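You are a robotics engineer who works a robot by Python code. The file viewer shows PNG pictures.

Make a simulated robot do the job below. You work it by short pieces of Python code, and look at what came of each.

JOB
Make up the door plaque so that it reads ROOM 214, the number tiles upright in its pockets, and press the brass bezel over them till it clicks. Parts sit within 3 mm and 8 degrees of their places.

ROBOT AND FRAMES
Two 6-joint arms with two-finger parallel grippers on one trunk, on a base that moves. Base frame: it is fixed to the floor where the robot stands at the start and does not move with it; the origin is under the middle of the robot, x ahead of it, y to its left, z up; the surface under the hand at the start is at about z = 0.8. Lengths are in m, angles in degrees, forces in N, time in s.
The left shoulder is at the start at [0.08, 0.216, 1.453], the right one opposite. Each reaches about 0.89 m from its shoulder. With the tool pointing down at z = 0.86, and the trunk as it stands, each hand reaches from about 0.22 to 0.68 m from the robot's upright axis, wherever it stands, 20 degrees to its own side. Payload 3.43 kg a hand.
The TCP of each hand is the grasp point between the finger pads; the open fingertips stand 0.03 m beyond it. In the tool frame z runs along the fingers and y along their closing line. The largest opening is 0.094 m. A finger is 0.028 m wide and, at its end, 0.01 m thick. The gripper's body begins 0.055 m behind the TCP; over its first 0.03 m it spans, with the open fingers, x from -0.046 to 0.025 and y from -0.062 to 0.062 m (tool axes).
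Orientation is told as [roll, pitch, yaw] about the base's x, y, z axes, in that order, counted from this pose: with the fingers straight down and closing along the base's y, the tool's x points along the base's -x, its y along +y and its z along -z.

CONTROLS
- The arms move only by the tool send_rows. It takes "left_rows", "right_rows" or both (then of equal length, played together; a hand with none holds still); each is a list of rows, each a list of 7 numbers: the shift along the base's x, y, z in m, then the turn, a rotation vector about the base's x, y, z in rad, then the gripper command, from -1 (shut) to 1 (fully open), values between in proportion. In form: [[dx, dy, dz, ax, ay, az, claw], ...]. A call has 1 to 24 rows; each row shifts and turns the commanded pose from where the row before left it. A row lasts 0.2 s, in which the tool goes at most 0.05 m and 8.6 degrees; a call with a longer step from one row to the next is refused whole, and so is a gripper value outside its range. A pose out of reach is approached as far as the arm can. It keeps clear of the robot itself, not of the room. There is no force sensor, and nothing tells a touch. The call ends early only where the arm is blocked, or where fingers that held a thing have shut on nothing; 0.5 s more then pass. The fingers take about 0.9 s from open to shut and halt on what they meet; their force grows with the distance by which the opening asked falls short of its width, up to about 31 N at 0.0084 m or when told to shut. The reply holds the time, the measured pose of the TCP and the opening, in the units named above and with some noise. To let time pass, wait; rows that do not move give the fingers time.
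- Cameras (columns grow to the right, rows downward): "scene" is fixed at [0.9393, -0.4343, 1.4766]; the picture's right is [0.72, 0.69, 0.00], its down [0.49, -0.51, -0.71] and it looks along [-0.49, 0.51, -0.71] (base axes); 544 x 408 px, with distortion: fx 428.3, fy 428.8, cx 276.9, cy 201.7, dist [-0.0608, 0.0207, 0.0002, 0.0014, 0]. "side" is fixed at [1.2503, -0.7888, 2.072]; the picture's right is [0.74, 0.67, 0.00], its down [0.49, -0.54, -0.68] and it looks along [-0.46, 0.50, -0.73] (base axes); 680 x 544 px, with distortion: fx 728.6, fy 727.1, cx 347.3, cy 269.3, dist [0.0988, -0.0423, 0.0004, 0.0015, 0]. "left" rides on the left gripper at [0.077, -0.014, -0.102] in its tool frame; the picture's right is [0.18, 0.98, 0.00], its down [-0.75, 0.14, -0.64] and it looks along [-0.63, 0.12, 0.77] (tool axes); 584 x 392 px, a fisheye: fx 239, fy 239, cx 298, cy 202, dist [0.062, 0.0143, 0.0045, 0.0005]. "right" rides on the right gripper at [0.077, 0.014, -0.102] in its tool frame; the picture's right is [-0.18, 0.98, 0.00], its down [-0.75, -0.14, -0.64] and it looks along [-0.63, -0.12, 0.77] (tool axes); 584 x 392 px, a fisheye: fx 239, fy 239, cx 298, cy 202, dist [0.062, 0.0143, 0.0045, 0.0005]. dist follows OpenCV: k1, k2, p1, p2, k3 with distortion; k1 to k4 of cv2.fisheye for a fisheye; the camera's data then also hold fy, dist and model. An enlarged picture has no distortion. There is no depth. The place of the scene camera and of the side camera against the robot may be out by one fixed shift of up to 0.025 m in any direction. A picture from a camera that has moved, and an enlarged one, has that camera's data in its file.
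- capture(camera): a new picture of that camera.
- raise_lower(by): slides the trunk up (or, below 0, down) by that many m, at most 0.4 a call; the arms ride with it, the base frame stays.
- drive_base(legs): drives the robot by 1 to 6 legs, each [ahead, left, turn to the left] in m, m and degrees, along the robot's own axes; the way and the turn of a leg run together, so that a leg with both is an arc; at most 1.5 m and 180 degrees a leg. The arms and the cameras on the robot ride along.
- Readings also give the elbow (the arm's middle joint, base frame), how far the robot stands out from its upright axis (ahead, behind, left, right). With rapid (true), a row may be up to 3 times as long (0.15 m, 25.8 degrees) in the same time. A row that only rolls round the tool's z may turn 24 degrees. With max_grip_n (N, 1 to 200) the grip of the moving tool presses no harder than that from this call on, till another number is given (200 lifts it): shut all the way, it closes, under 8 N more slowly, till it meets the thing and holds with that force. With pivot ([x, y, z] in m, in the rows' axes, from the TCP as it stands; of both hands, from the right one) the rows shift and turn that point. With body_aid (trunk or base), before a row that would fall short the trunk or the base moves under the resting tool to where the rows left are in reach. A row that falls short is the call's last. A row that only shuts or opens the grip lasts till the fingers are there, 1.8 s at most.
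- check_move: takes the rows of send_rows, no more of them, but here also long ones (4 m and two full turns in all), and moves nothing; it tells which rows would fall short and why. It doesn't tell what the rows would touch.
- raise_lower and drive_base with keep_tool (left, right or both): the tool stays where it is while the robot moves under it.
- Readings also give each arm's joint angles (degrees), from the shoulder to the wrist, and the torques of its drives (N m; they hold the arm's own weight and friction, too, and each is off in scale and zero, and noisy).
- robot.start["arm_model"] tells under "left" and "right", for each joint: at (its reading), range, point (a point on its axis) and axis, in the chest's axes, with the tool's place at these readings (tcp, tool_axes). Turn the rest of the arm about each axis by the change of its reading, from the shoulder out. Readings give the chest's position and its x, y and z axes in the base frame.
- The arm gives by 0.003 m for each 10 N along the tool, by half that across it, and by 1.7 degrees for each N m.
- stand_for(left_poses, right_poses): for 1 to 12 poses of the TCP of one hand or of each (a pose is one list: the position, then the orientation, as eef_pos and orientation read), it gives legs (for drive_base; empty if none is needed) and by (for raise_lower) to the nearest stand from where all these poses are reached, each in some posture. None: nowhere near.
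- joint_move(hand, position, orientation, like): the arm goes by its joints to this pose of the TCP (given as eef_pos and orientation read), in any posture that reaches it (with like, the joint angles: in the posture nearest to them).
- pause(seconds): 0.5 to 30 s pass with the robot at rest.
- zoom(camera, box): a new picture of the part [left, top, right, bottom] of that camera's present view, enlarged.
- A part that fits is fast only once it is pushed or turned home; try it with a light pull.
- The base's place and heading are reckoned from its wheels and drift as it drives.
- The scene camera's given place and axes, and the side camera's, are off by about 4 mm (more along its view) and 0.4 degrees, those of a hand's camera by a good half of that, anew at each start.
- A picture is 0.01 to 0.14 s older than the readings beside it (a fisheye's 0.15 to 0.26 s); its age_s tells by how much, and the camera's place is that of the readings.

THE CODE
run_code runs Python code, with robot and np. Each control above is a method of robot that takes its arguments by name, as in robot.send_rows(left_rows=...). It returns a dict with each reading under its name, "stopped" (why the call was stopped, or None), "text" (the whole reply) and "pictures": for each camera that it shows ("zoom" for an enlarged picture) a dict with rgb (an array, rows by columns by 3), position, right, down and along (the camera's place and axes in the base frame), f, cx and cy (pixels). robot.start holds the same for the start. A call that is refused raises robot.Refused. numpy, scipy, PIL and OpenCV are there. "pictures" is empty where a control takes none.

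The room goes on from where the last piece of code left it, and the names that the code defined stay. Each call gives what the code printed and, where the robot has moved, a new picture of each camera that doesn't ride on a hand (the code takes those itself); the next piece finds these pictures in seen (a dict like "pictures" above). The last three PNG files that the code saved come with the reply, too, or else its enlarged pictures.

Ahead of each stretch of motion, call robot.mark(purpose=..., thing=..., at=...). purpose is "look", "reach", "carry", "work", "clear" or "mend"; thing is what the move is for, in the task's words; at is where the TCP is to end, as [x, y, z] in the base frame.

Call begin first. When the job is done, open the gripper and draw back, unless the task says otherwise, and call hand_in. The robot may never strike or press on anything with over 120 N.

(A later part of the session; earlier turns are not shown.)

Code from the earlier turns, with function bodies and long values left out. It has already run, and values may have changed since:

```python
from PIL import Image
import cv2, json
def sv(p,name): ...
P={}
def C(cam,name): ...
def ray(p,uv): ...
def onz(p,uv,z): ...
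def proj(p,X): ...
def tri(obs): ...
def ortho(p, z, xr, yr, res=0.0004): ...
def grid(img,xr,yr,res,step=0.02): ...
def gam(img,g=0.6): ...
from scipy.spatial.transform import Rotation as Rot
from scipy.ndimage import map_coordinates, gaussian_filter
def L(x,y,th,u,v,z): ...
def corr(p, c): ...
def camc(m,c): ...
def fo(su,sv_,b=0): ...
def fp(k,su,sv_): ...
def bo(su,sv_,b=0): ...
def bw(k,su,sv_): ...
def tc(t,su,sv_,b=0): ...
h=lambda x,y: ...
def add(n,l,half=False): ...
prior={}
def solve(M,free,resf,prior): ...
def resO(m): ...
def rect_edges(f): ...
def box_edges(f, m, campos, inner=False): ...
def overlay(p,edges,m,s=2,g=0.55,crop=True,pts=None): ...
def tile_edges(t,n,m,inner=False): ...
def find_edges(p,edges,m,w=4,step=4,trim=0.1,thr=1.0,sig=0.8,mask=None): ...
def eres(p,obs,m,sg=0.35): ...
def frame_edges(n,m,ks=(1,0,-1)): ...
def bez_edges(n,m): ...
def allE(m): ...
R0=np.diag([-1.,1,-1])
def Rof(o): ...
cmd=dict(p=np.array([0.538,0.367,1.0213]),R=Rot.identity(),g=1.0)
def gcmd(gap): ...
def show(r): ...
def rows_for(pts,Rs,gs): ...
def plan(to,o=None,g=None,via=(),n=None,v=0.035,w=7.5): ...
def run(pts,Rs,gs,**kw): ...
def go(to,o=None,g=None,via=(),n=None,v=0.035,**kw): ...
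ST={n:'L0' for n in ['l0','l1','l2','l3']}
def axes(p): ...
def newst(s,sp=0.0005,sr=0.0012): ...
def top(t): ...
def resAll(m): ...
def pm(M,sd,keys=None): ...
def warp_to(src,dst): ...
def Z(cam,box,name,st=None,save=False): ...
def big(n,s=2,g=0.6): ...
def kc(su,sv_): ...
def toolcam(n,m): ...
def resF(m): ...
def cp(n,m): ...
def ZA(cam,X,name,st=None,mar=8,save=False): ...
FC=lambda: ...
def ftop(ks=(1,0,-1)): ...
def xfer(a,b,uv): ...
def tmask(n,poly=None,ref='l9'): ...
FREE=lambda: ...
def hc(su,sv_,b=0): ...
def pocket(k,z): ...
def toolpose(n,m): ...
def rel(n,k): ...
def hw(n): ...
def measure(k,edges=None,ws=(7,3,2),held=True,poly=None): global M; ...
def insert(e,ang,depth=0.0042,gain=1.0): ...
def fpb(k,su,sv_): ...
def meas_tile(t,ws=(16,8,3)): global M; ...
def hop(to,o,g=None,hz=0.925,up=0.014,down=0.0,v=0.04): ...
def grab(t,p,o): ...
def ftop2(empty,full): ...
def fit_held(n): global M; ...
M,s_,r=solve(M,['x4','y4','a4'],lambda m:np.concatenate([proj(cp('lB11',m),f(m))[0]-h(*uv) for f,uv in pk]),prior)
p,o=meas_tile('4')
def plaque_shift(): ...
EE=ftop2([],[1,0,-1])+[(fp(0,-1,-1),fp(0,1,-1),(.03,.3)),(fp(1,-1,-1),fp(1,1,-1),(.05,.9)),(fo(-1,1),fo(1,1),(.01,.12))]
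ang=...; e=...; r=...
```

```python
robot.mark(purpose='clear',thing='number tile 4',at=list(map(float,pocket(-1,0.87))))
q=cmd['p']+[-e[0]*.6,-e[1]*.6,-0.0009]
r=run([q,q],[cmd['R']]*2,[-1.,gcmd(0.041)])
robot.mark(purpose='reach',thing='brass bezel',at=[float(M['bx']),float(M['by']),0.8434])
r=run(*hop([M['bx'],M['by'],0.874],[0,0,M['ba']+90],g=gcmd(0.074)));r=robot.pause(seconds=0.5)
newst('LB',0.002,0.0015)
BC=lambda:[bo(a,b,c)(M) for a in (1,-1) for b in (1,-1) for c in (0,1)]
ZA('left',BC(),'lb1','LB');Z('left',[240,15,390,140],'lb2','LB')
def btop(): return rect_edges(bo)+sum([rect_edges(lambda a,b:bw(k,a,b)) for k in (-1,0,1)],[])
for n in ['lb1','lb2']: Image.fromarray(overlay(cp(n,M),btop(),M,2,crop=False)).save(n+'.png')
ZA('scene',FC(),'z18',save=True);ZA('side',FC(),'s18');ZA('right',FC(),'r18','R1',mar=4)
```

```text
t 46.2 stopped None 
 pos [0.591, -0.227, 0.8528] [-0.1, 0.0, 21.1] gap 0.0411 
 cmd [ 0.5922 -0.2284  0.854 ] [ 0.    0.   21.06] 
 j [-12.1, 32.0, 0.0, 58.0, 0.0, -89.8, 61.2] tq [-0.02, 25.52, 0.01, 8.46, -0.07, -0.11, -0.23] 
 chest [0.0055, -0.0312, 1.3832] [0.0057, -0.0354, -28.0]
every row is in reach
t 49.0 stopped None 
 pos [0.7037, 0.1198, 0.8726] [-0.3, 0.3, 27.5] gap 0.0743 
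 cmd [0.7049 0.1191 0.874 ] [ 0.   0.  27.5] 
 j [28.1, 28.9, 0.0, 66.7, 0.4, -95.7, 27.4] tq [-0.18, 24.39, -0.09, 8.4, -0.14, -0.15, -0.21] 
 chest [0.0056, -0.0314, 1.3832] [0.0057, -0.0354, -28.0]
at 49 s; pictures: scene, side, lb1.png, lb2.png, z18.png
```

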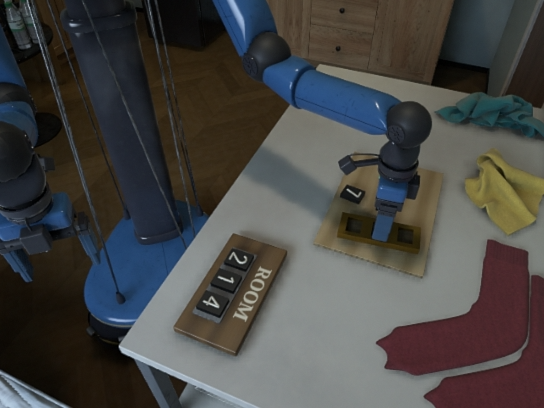

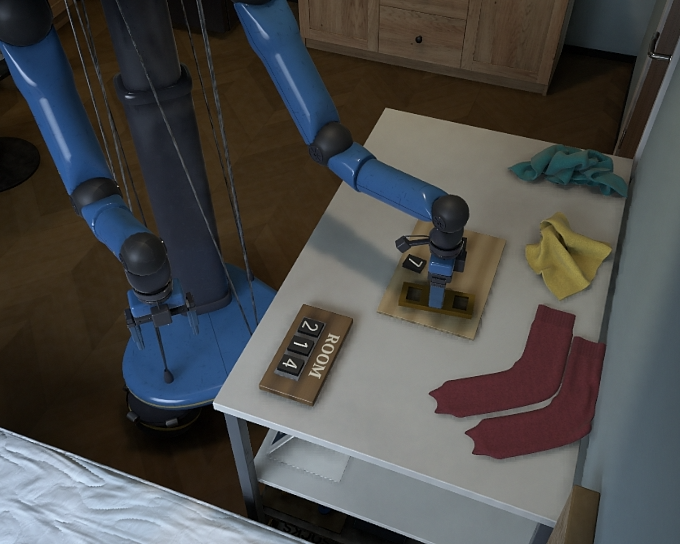

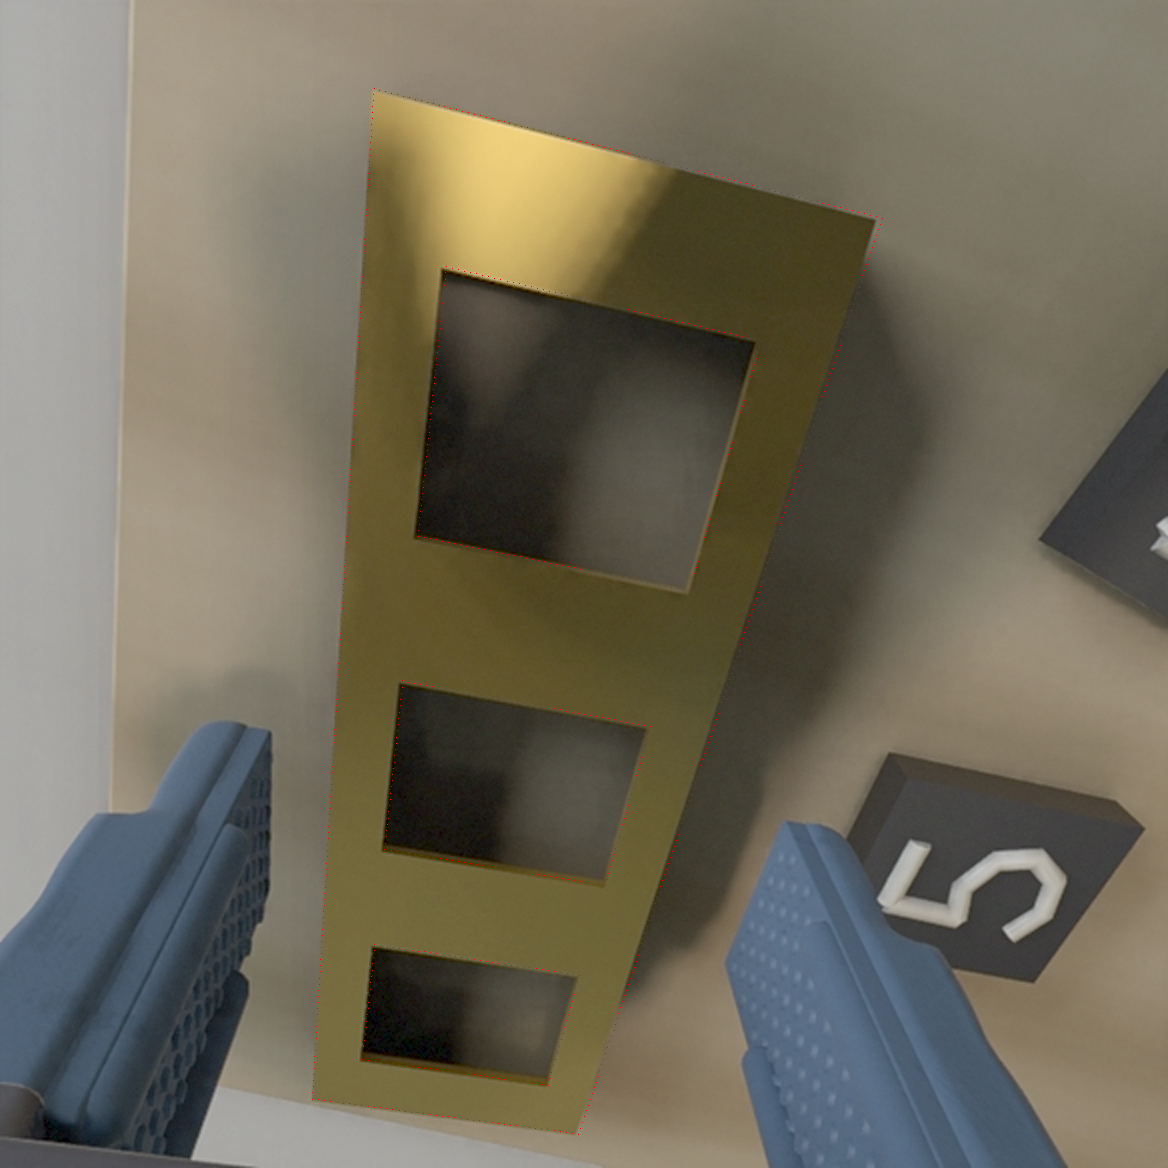

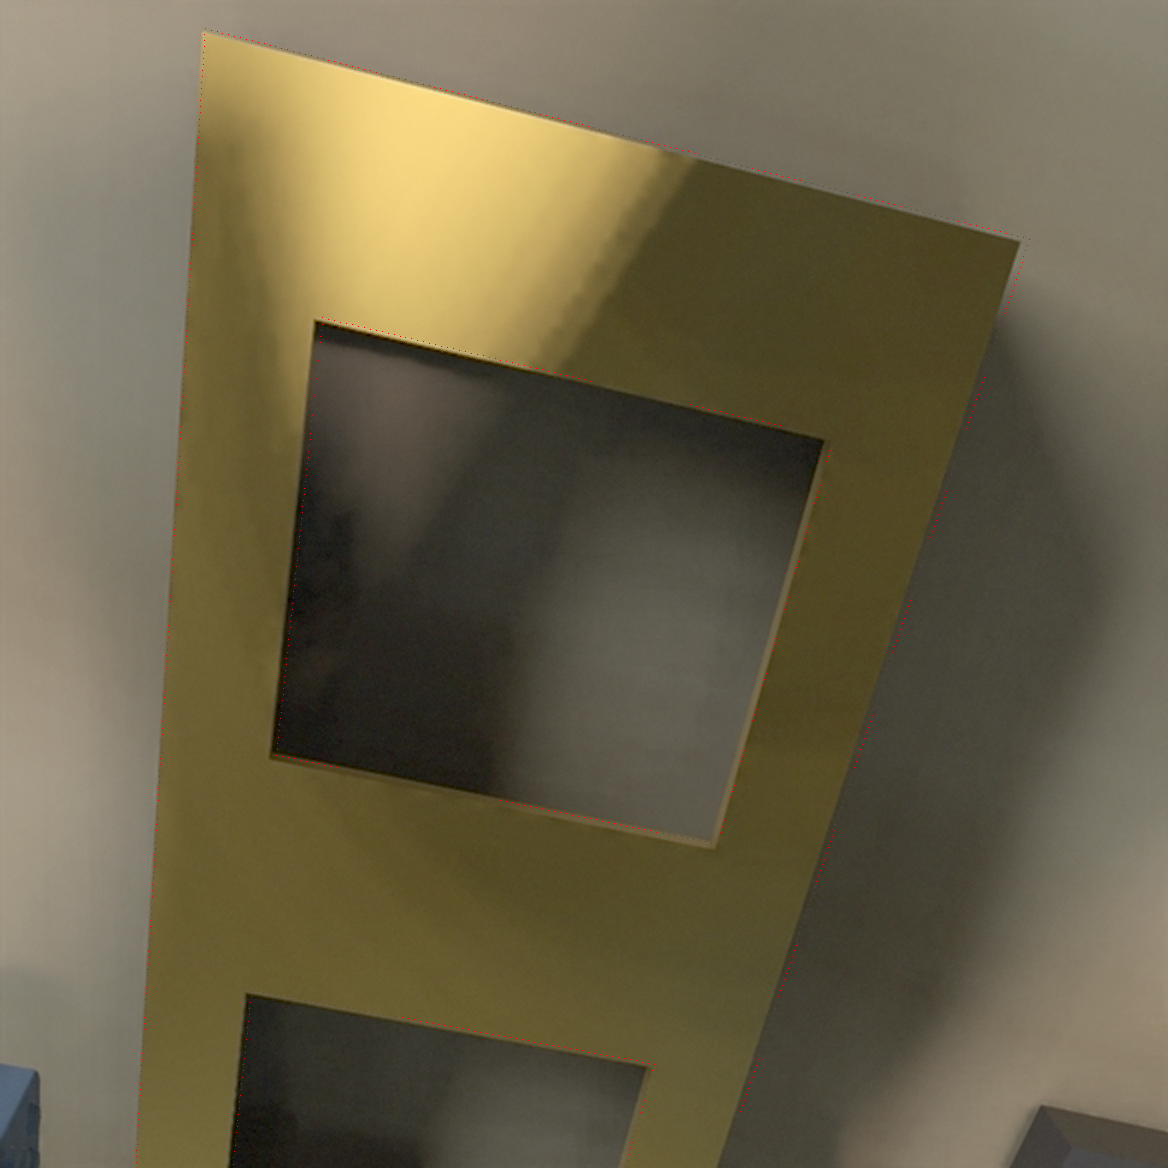

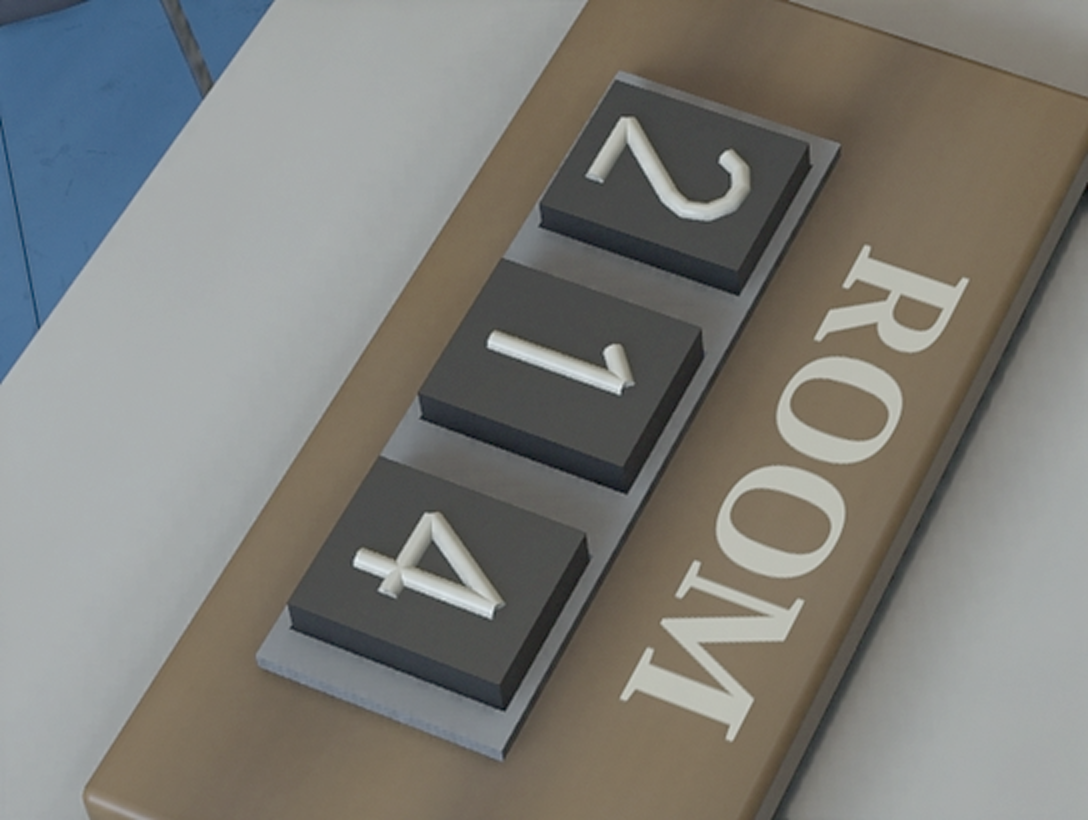

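```python
M.update(wo_u=0.,wo_v=0.)
def bw(k,su,sv_): return lambda m:L(m['bx'],m['by'],m['ba'],su*m['wu']+m['wo_u'],k*m['d']+sv_*m['wv']+m['wo_v'],m['zb']+m['bh'])
BE=rect_edges(bo)+[(bw(k,-1,-1),bw(k,1,-1)) for k in (-1,0,1)]+[(bw(k,1,-1),bw(k,1,1)) for k in (-1,0,1)]
for w in (5,2):
    ob={n:find_edges(cp(n,M),BE,M,w=w) for n in ('lb1','lb2')}
    fr=['LB_%d'%j for j in range(6)]+['bu','bv','wu','wv']
    M,s_,r=solve(M,fr,lambda m:np.concatenate([eres(cp(n,m),o,m) for n,o in ob.items()]),prior)
pm(M,s_,fr);print({n:(len(o),eres(cp(n,M),o,M).std().round(2)) for n,o in ob.items()})
p,R=toolpose('lb1',M);o=Rot.from_matrix(R@R0).as_euler('xyz',degrees=True);print(p,o,M['bx'],M['by'],M['ba']+90,M['zb']+M['bh'],M['bh'])
def portho(n,ur=(-0.05,0.085),vr=(-0.125,0.125),res=0.0002,z=None):
    z=M['zf']-0.00395 if z is None else z
    U,V=np.meshgrid(np.arange(ur[1],ur[0],-res),np.arange(vr[1],vr[0],-res),indexing='ij')
    X=L(M['fx'],M['fy'],M['fth'],U.ravel(),V.ravel(),np.full(U.size,z)).T
    uv=proj(cp(n,M),X).reshape(U.shape+(2,)).astype(np.float32)
    return cv2.remap(P[n]['rgb'],uv[...,0],uv[...,1],cv2.INTER_CUBIC)
# local registration of the overview pictures on the frame
for n in ['r3','z5','s1']:
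    print(n,ST.get(n))
Image.fromarray(gam(np.vstack([portho('l10'),portho('r3')]))).save('po1.png')
Image.fromarray(gam(np.vstack([portho('l11'),portho('z5')]))).save('po2.png')
```

```text
LB_0 0.00040 (0.0002) | LB_1 -0.00042 (0.0003) | LB_2 0.00027 (0.0001) | LB_3 -0.00045 (0.0013) | LB_4 -0.00000 (0.0011) | LB_5 0.00034 (0.0010) | bu 0.02993 (0.0000) | bv 0.08119 (0.0001) | wu 0.02032 (0.0000) | wv 0.01531 (0.0001)
{'lb1': (10, np.float64(0.11)), 'lb2': (7, np.float64(0.12))}
[0.70477633 0.12138132 0.87167869] [-0.24610752  0.13990524 27.37364066] 0.7048634286506182 0.11905404233279519 27.50096426840104 0.8221802559434982 0.01358459407092271
r3 R0
z5 None
s1 None
at 49 s; pictures: po1.png, po2.png
```

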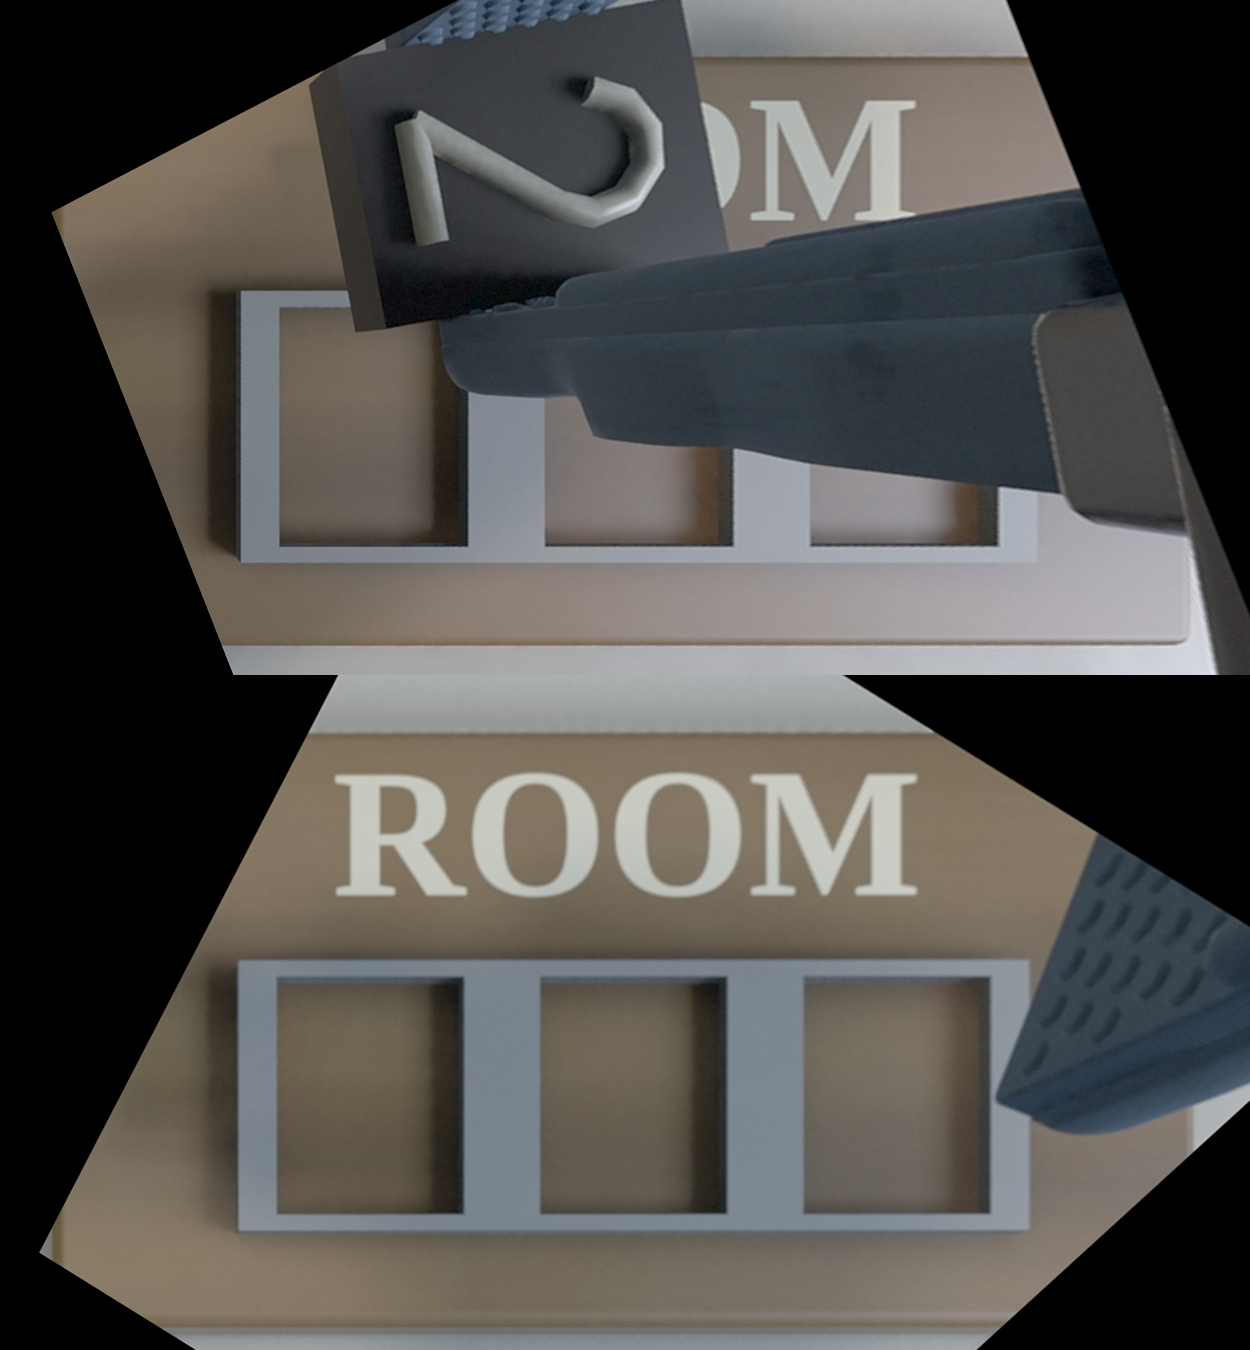

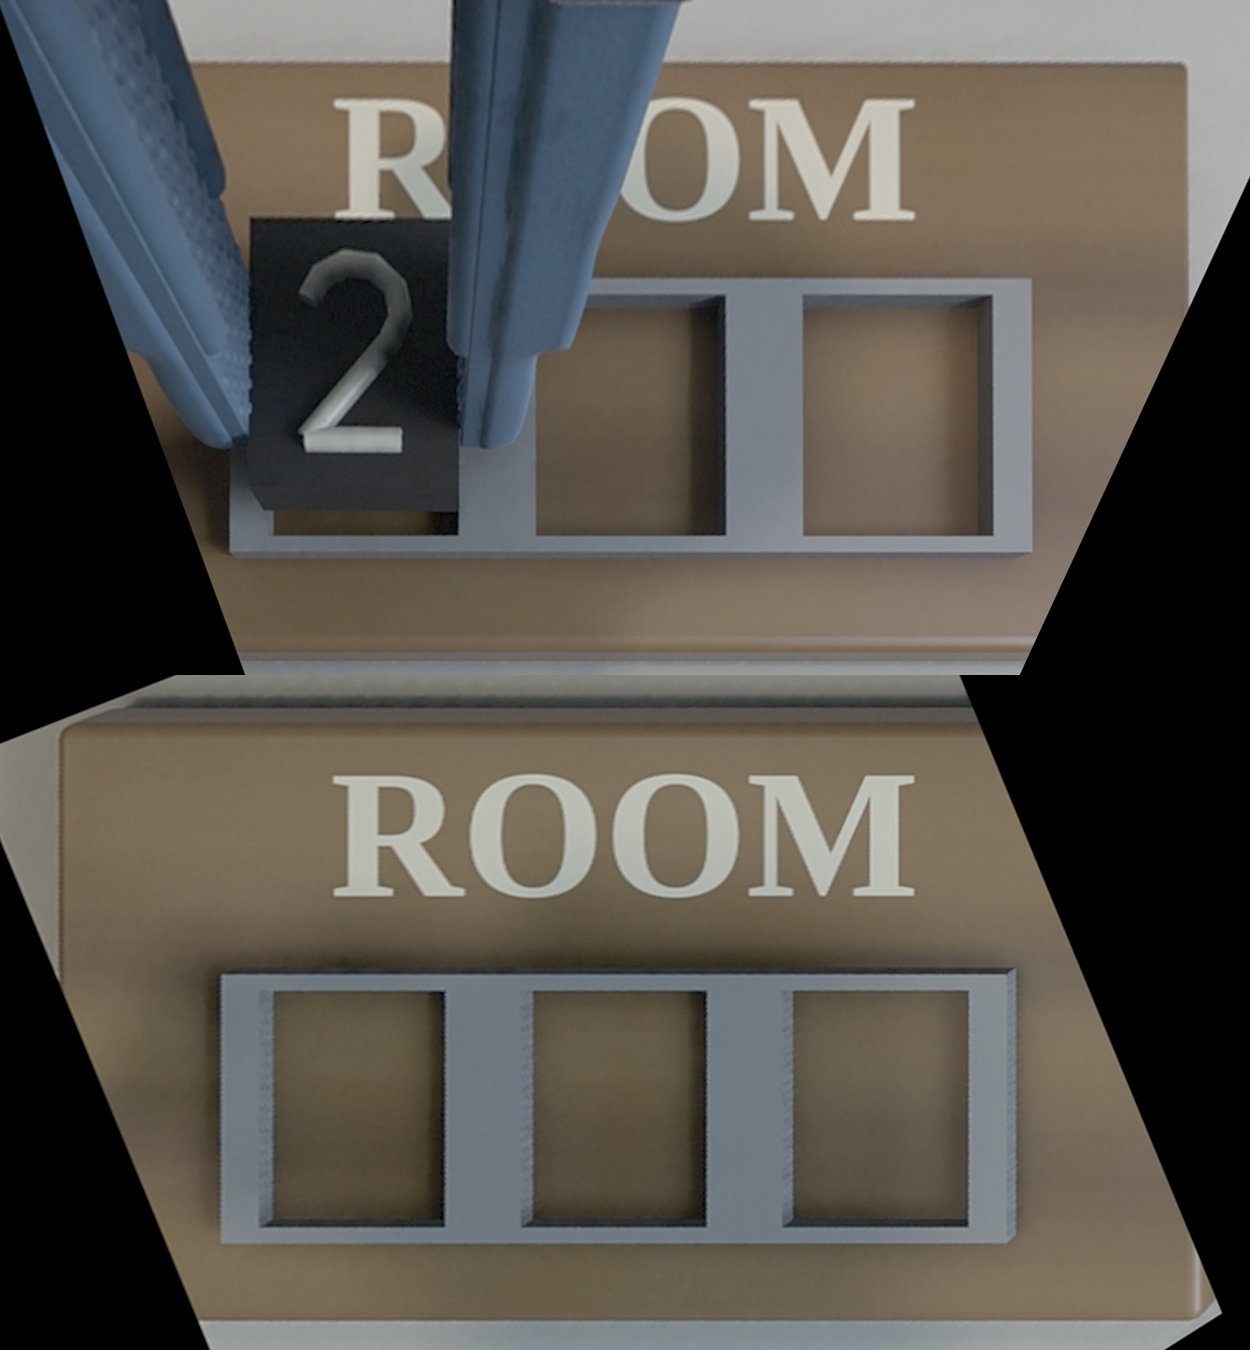

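```python
tgt=np.array([M['bx'],M['by'],M['zb']+0.0345])
robot.mark(purpose='reach',thing='brass bezel',at=list(map(float,tgt)))
pts,Rs,gs=plan(cmd['p']+tgt-p,[0.15,-0.1,27.6],n=3)
r=run(pts+[pts[-1]],Rs+[Rs[-1]],gs+[-1.],max_grip_n=200)
assert 0.055<r['left_finger_gap']<0.062 and plaque_shift()<3
Z('left',[205,15,400,235],'lg')
robot.mark(purpose='carry',thing='brass bezel',at=list(map(float,pocket(0,0.8527))))
r=run(*hop(pocket(0,0.8618)+[-0.0003,-0.0012,0],[0,0,M['fth']-90],hz=0.935,up=0.02,down=0.02));r=robot.pause(seconds=0.5)
newst('LC',0.002,0.0015);Z('left',[205,15,400,235],'lc1','LC');Z('left',[330,20,480,180],'lc2','LC')
ZA('scene',FC(),'z19',save=True);ZA('side',FC(),'s19');ZA('right',FC(),'r19','R1',mar=4,save=True);big('lc1')
```

```text
t 51.5 stopped None 
 pos [0.7033, 0.116, 0.8443] [0.0, -0.1, 27.5] gap 0.059 
 cmd [0.705  0.1167 0.8454] [ 0.15 -0.1  27.6 ] 
 j [27.5, 29.0, 0.0, 61.4, -0.1, -90.3, 27.9] tq [0.18, 24.34, -0.03, 7.93, -0.11, -0.06, -0.21] 
 chest [0.0055, -0.0312, 1.3832] [0.0057, -0.0354, -28.0]
plaque match 0.98 (300, 260)
every row is in reach
t 55.3 stopped None 
 pos [0.5711, -0.1806, 0.8608] [-0.1, 0.0, -69.0] gap 0.059 
 cmd [ 0.5727 -0.1801  0.8618] [  0.     0.   -69.01] 
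 j [-9.3, 23.2, 0.0, 73.8, 0.0, -97.0, -31.6] tq [0.52, 22.5, 0.04, 8.66, -0.06, -0.11, -0.2] 
 chest [0.0057, -0.0316, 1.3832] [0.0057, -0.0354, -28.0]
at 56 s; pictures: scene, side, z19.png, r19.png, lc1.png
```

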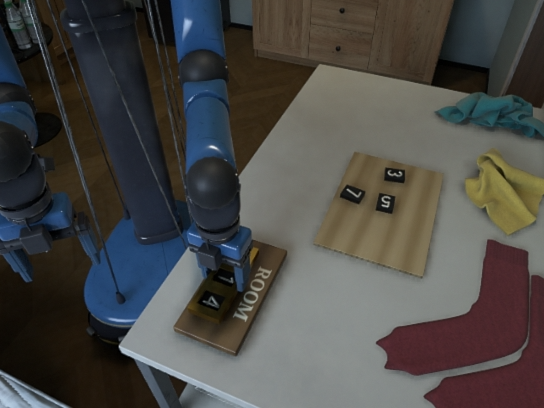

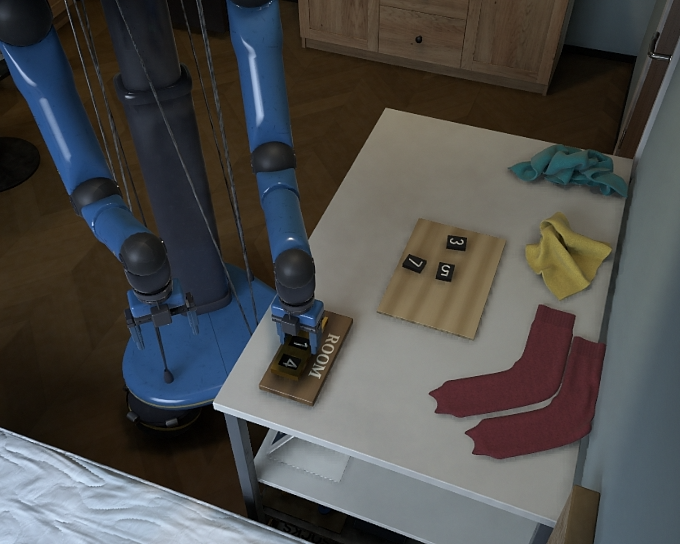

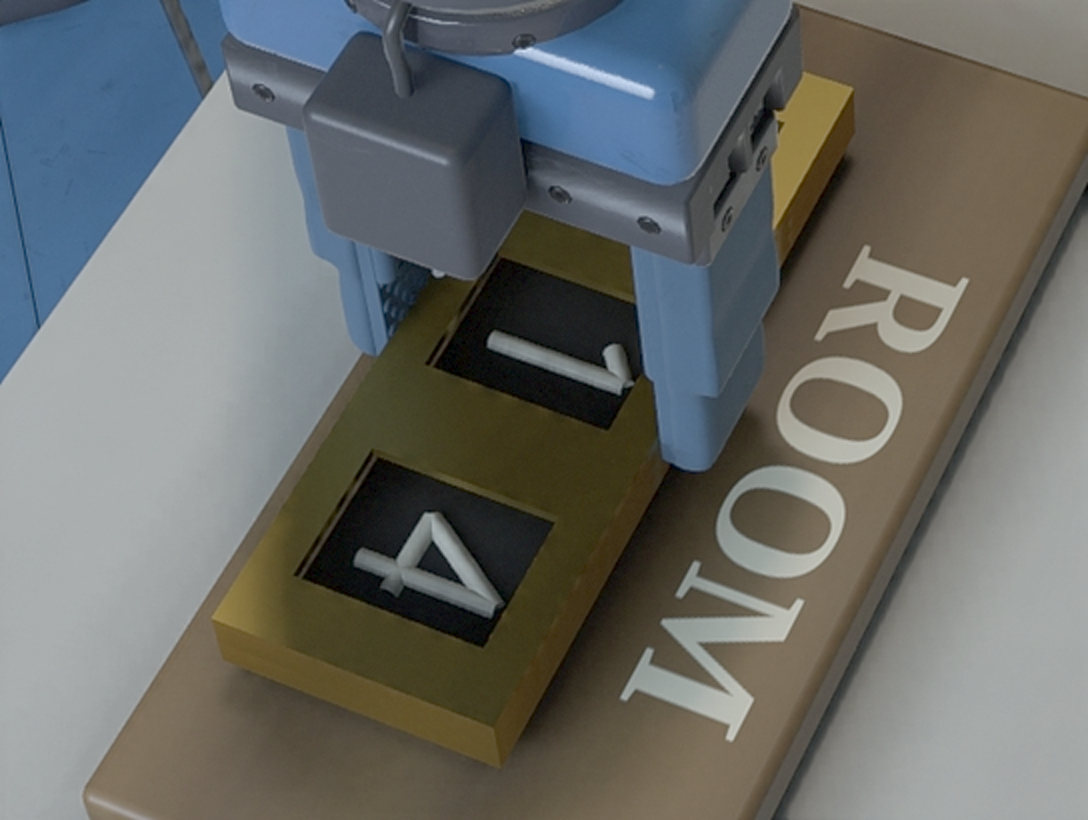

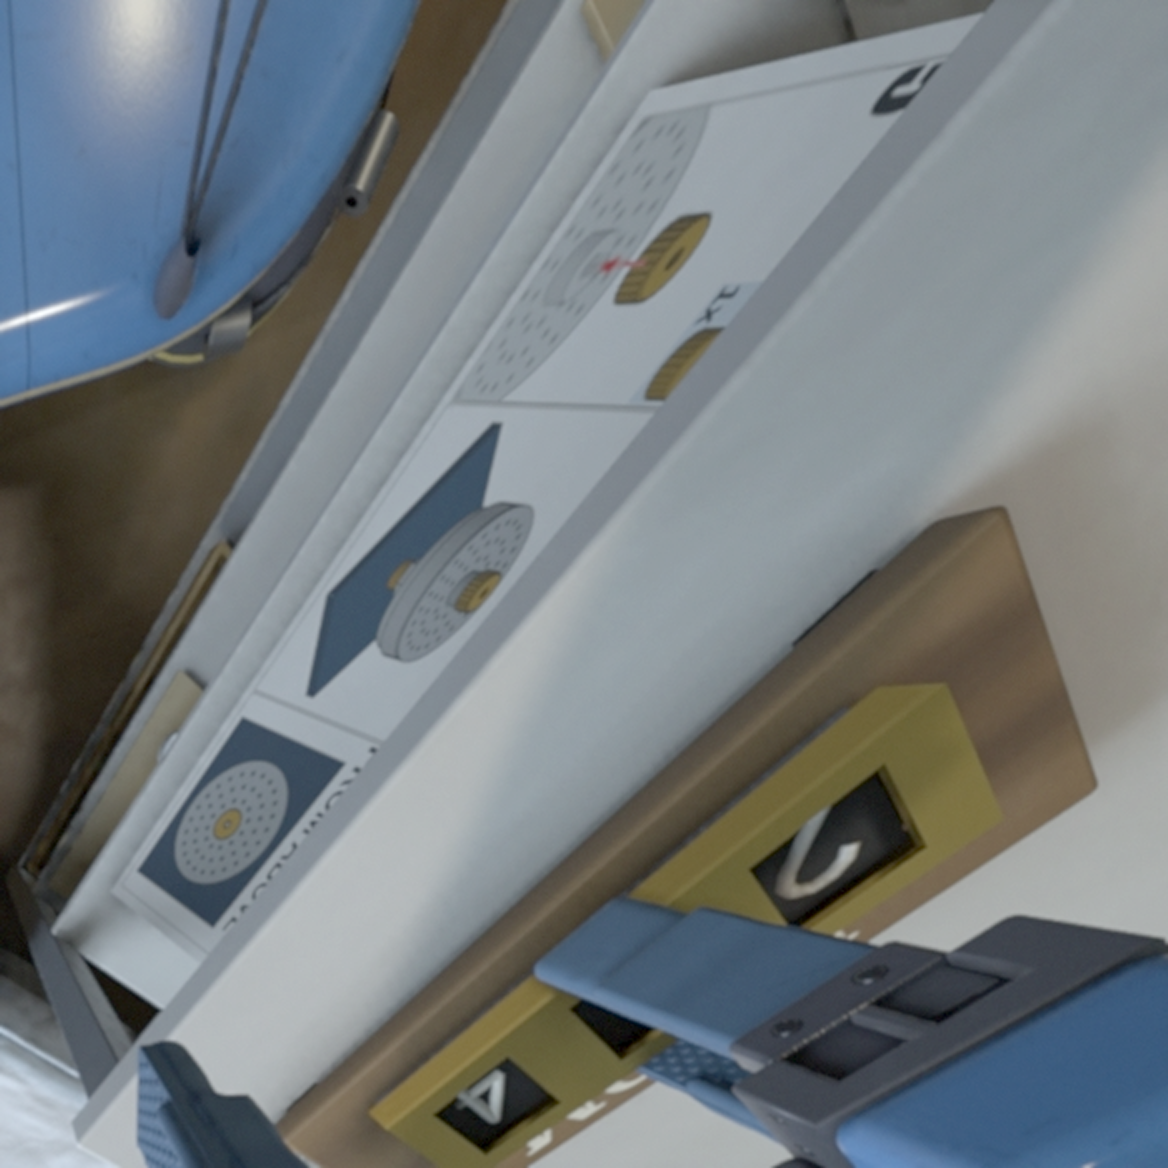

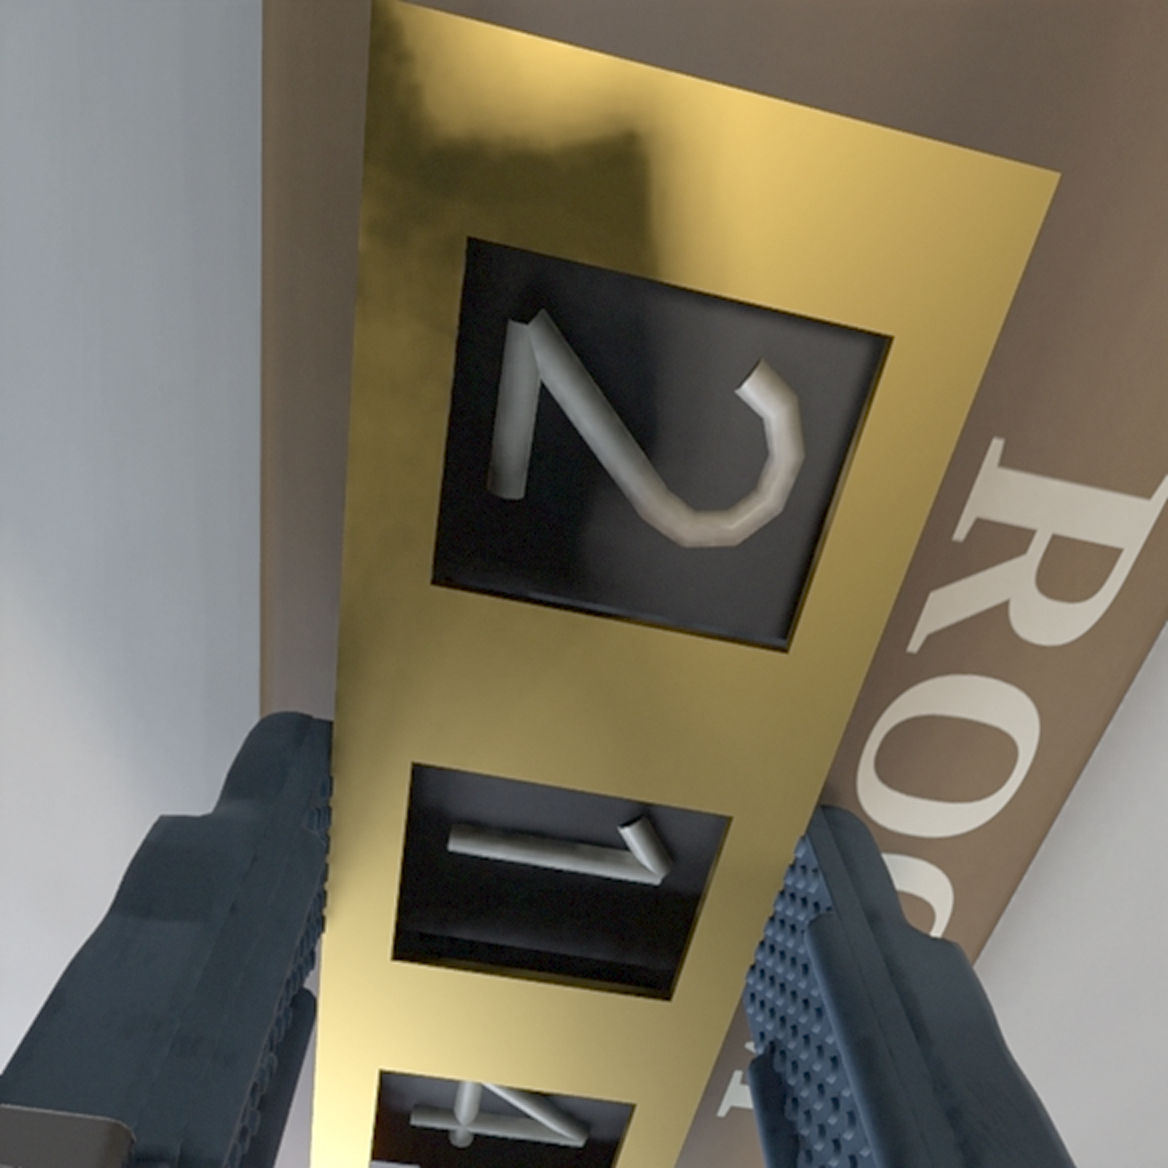

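```python
M['hf']=0.00395
SK=lambda s:[s+'_%d'%j for j in range(6)]
# register the fixed cameras locally on the empty frame
for s,n,others in (('ZZ','z5',['z18','z19']),('SS','s1',['s18','s19'])):
    newst(s,0.004,0.002)
    for k in [n]+others: ST[k]=s
    E=frame_edges(n,M)
    for w in (2.5,1.5):
        ob=find_edges(cp(n,M),E,M,w=w)
        M,s_,r=solve(M,SK(s),lambda m:eres(cp(n,m),ob,m),prior)
    print(s,len(ob),[round(float(eres(cp(n,M),[o],M).mean()*.35*np.sqrt(max(1,len(o[2])/3))),2) for o in ob])
def textmask(n):
    im=portho(n,ur=(0.036,0.069),vr=(-0.062,0.062),res=0.0001)[...,2].astype(np.float32)
    return im
def norm_text(im):
    from scipy.ndimage import minimum_filter,maximum_filter
    g=gaussian_filter(im,4);lo=gaussian_filter(minimum_filter(g,90),15);hi=gaussian_filter(maximum_filter(g,200),15)
    return np.clip((im-lo)/np.maximum(hi-lo,20),0,1).astype(np.float32)
ref=norm_text(textmask('z5'))
def shift(n,c0,c1,r0=0,r1=330):
    a=norm_text(textmask(n)[r0:r1,c0:c1]);cc,W_=cv2.findTransformECC(gaussian_filter(ref[r0:r1,c0:c1],3),gaussian_filter(a,3),np.eye(2,3,dtype=np.float32),cv2.MOTION_TRANSLATION)
    return n,round(cc,3),'du,dv mm',(-W_[::-1,2]*0.1).round(2)
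print(shift('s1',0,300),shift('s1',860,1240))
print(shift('r3',0,300),shift('r3',860,1240))
print(shift('lB6',0,270),shift('lA6',860,1240),shift('l11',860,1240),shift('l10',860,1240,0,230))
```

```text
ZZ 10 [1.1, -0.05, 0.02, 0.03, -0.36, 0.06, -0.32, 0.07, -0.29, -0.04]
SS 10 [1.11, 0.01, 0.04, -0.02, -0.44, 0.03, -0.3, 0.01, -0.15, -0.06]
('s1', 0.999, 'du,dv mm', array([0.05, 0.12], dtype=float32)) ('s1', 0.999, 'du,dv mm', array([-0.03,  0.09], dtype=float32))
('r3', 0.999, 'du,dv mm', array([-0.02, -0.26], dtype=float32)) ('r3', 0.997, 'du,dv mm', array([ 0.1 , -0.47], dtype=float32))
('lB6', 0.985, 'du,dv mm', array([ 0.11, -0.1 ], dtype=float32)) ('lA6', 0.998, 'du,dv mm', array([ 0.19, -0.13], dtype=float32)) ('l11', 0.998, 'du,dv mm', array([ 0.13, -0.11], dtype=float32)) ('l10', 0.999, 'du,dv mm', array([-0.07, -0.31], dtype=float32))
at 56 s; pictures: none, as the robot has not moved
```

```python
for s,n in (('ZZ','z5'),('SS','s1')):
    ob=find_edges(cp(n,M),frame_edges(n,M)[1:],M,w=1.5)
    M,s_,r=solve(M,SK(s),lambda m:eres(cp(n,m),ob,m),prior)
rs=gaussian_filter(ref,1.5)
cs_,_=cv2.findContours((rs>0.5).astype(np.uint8),cv2.RETR_LIST,cv2.CHAIN_APPROX_NONE)
def pw(u,v,dz=-0.00395): return lambda m:L(m['fx'],m['fy'],m['fth'],u,v,m['zf']+dz)
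TE=[]
for c in cs_:
    ap=cv2.approxPolyDP(c,1.0,True)[:,0]
    for i in range(len(ap)):
        a,b=ap[i],ap[(i+1)%len(ap)]
        if np.linalg.norm(a-b)>22 and max(a[0],b[0])<585:
            TE.append((pw(0.069-a[1]*1e-4+1e-4,0.062-a[0]*1e-4-1.2e-4),pw(0.069-b[1]*1e-4+1e-4,0.062-b[0]*1e-4-1.2e-4)))
# plaque silhouette edges from l10 (similar viewpoint)
M.update(pe0=-0.044,pe1=0.0738)
PE=[(lambda m:pw(m['pe0'],0.11,-0.0059)(m),lambda m:pw(m['pe0'],-0.11,-0.0059)(m)),(lambda m:pw(m['pe1'],0.11,-0.005)(m),lambda m:pw(m['pe1'],-0.11,-0.005)(m))]
for w in (4,2):
    ob=find_edges(cp('l10',M),[PE[0]+((.15,.9),),PE[1]+((.6,.85),)],M,w=w)
    M,s_,r=solve(M,['pe0','pe1'],lambda m:eres(cp('l10',m),ob,m),prior)
pm(M,s_,['pe0','pe1'])
QK=['q_u','q_v','q_z','q_r','q_p','q_a'];M.update(dict.fromkeys(QK,0.));M['q_z']=0.004
def qp(f):
    def g(m):
        x=Rot.from_euler('xyz',[m['q_r'],m['q_p'],m['q_a']],degrees=True).apply(f(m))+[m['q_u'],m['q_v'],m['q_z']]
        return L(m['fx'],m['fy'],m['fth'],x[0],x[1],m['zf']+x[2])
    return g
def qo(su,sv_,b=0): return qp(lambda m:[su*m['bu'],sv_*m['bv'],(1-b)*m['bh']])
def qw(k,su,sv_): return qp(lambda m:[su*m['wu'],k*m['d']+sv_*m['wv'],m['bh']])
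QL=[(qo(-1,1),qo(1,1)),(qo(-1,1),qo(-1,-1),(.02,.38)),(qo(1,1),qo(1,-1),(.02,.38)),(qo(1,1),qo(1,-1),(.62,.9))]+[(qw(k,-1,1),qw(k,1,1)) for k in (1,0,-1)]+[(qw(k,-1,1),qw(k,-1,-1)) for k in (1,0,-1)]
QZ=[(qo(-1,-1),qo(-1,1),(.02,.36)),(qo(-1,-1),qo(1,-1)),(qo(-1,-1,1),qo(1,-1,1)),(qo(1,-1),qo(1,1),(.02,.36)),(qo(1,-1),qo(1,1),(.82,.98)),(qo(1,1),qo(-1,1),(.02,.15)),(qo(1,-1,1),qo(1,1,1),(.02,.3)),(qo(1,-1,1),qo(1,1,1),(.84,.98)),
 (qw(-1,-1,-1),qw(-1,1,-1)),(qw(-1,1,-1),qw(-1,1,1)),(qw(0,-1,-1),qw(0,1,-1)),(qo(-1,-1),qo(-1,-1,1)),(qo(1,1),qo(1,1,1))]
LE=TE+[PE[0]+((.02,.41),),PE[1]+((.02,.55),)]
def pq(m): return 'u %.2f v %.2f z %.2f mm | roll(long tilt) %.2f pitch %.2f yaw %.2f'%(m['q_u']*1e3,m['q_v']*1e3,m['q_z']*1e3,m['q_r'],m['q_p'],m['q_a'])
def bez_fit(ls,zs,st,ws=(8,4,2),freeh=False):
    global M
    for w in ws:
        ol={n:find_edges(cp(n,M),LE,M,w=min(w,5),step=3) for n in ls}
        M,s_,r=solve(M,SK(st),lambda m:np.concatenate([eres(cp(n,m),o,m,0.6) for n,o in ol.items()]),prior)
    for w in ws:
        oq={n:find_edges(cp(n,M),QL,M,w=w*1.3) for n in ls[:1]}
        M,s_,r=solve(M,QK,lambda m:np.concatenate([eres(cp(n,m),o,m) for n,o in oq.items()]),prior)
    print('hand only ',pq(M))
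    for w in ws[1:]:
        oq.update({n:find_edges(cp(n,M),QZ,M,w=w) for n in zs})
        M,s_,r=solve(M,QK+SK(st)+(['bh'] if freeh else []),lambda m:np.concatenate([eres(cp(n,m),o,m) for n,o in oq.items()]+[eres(cp(n,m),o,m,0.6) for n,o in ol.items()]),prior)
    print('all       ',pq(M),'bh',round(M['bh'],5),{n:(len(o),float(eres(cp(n,M),o,M).std().round(2))) for n,o in oq.items()},{n:(len(o),float(eres(cp(n,M),o,M).std().round(2))) for n,o in ol.items()})
    n=ls[0];Image.fromarray(overlay(cp(n,M),[e[:2] for e in LE+QL],M,2,crop=False,pts=np.concatenate([o[2] for o in ol[n]+oq[n]]))).save('mA.png')
    n=zs[0];Image.fromarray(overlay(cp(n,M),[e[:2] for e in QZ],M,2,crop=False,pts=np.concatenate([o[2] for o in oq[n]]))).save('mB.png')
bez_fit(['lc1','lc2'],['z19','s19'],'LC',freeh=True)
p,R=toolpose('lc1',M);print(p,Rot.from_matrix(R@R0).as_euler('xyz',degrees=True))
```

```text
pe0 -0.04464 (0.0001) | pe1 0.07413 (0.0001)
hand only  u -0.98 v 0.87 z 7.10 mm | roll(long tilt) 2.18 pitch 6.21 yaw -0.50
all        u -0.85 v -0.25 z 3.09 mm | roll(long tilt) 1.05 pitch 1.30 yaw -0.32 bh 0.01524 {'lc1': (9, 2.36), 'z19': (13, 0.52), 's19': (13, 0.46)} {'lc1': (29, 2.22), 'lc2': (30, 2.1)}
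[ 0.57123761 -0.18234392  0.85774259] [  3.38264557   0.24124008 -66.41074695]
at 56 s; pictures: mA.png, mB.png
```

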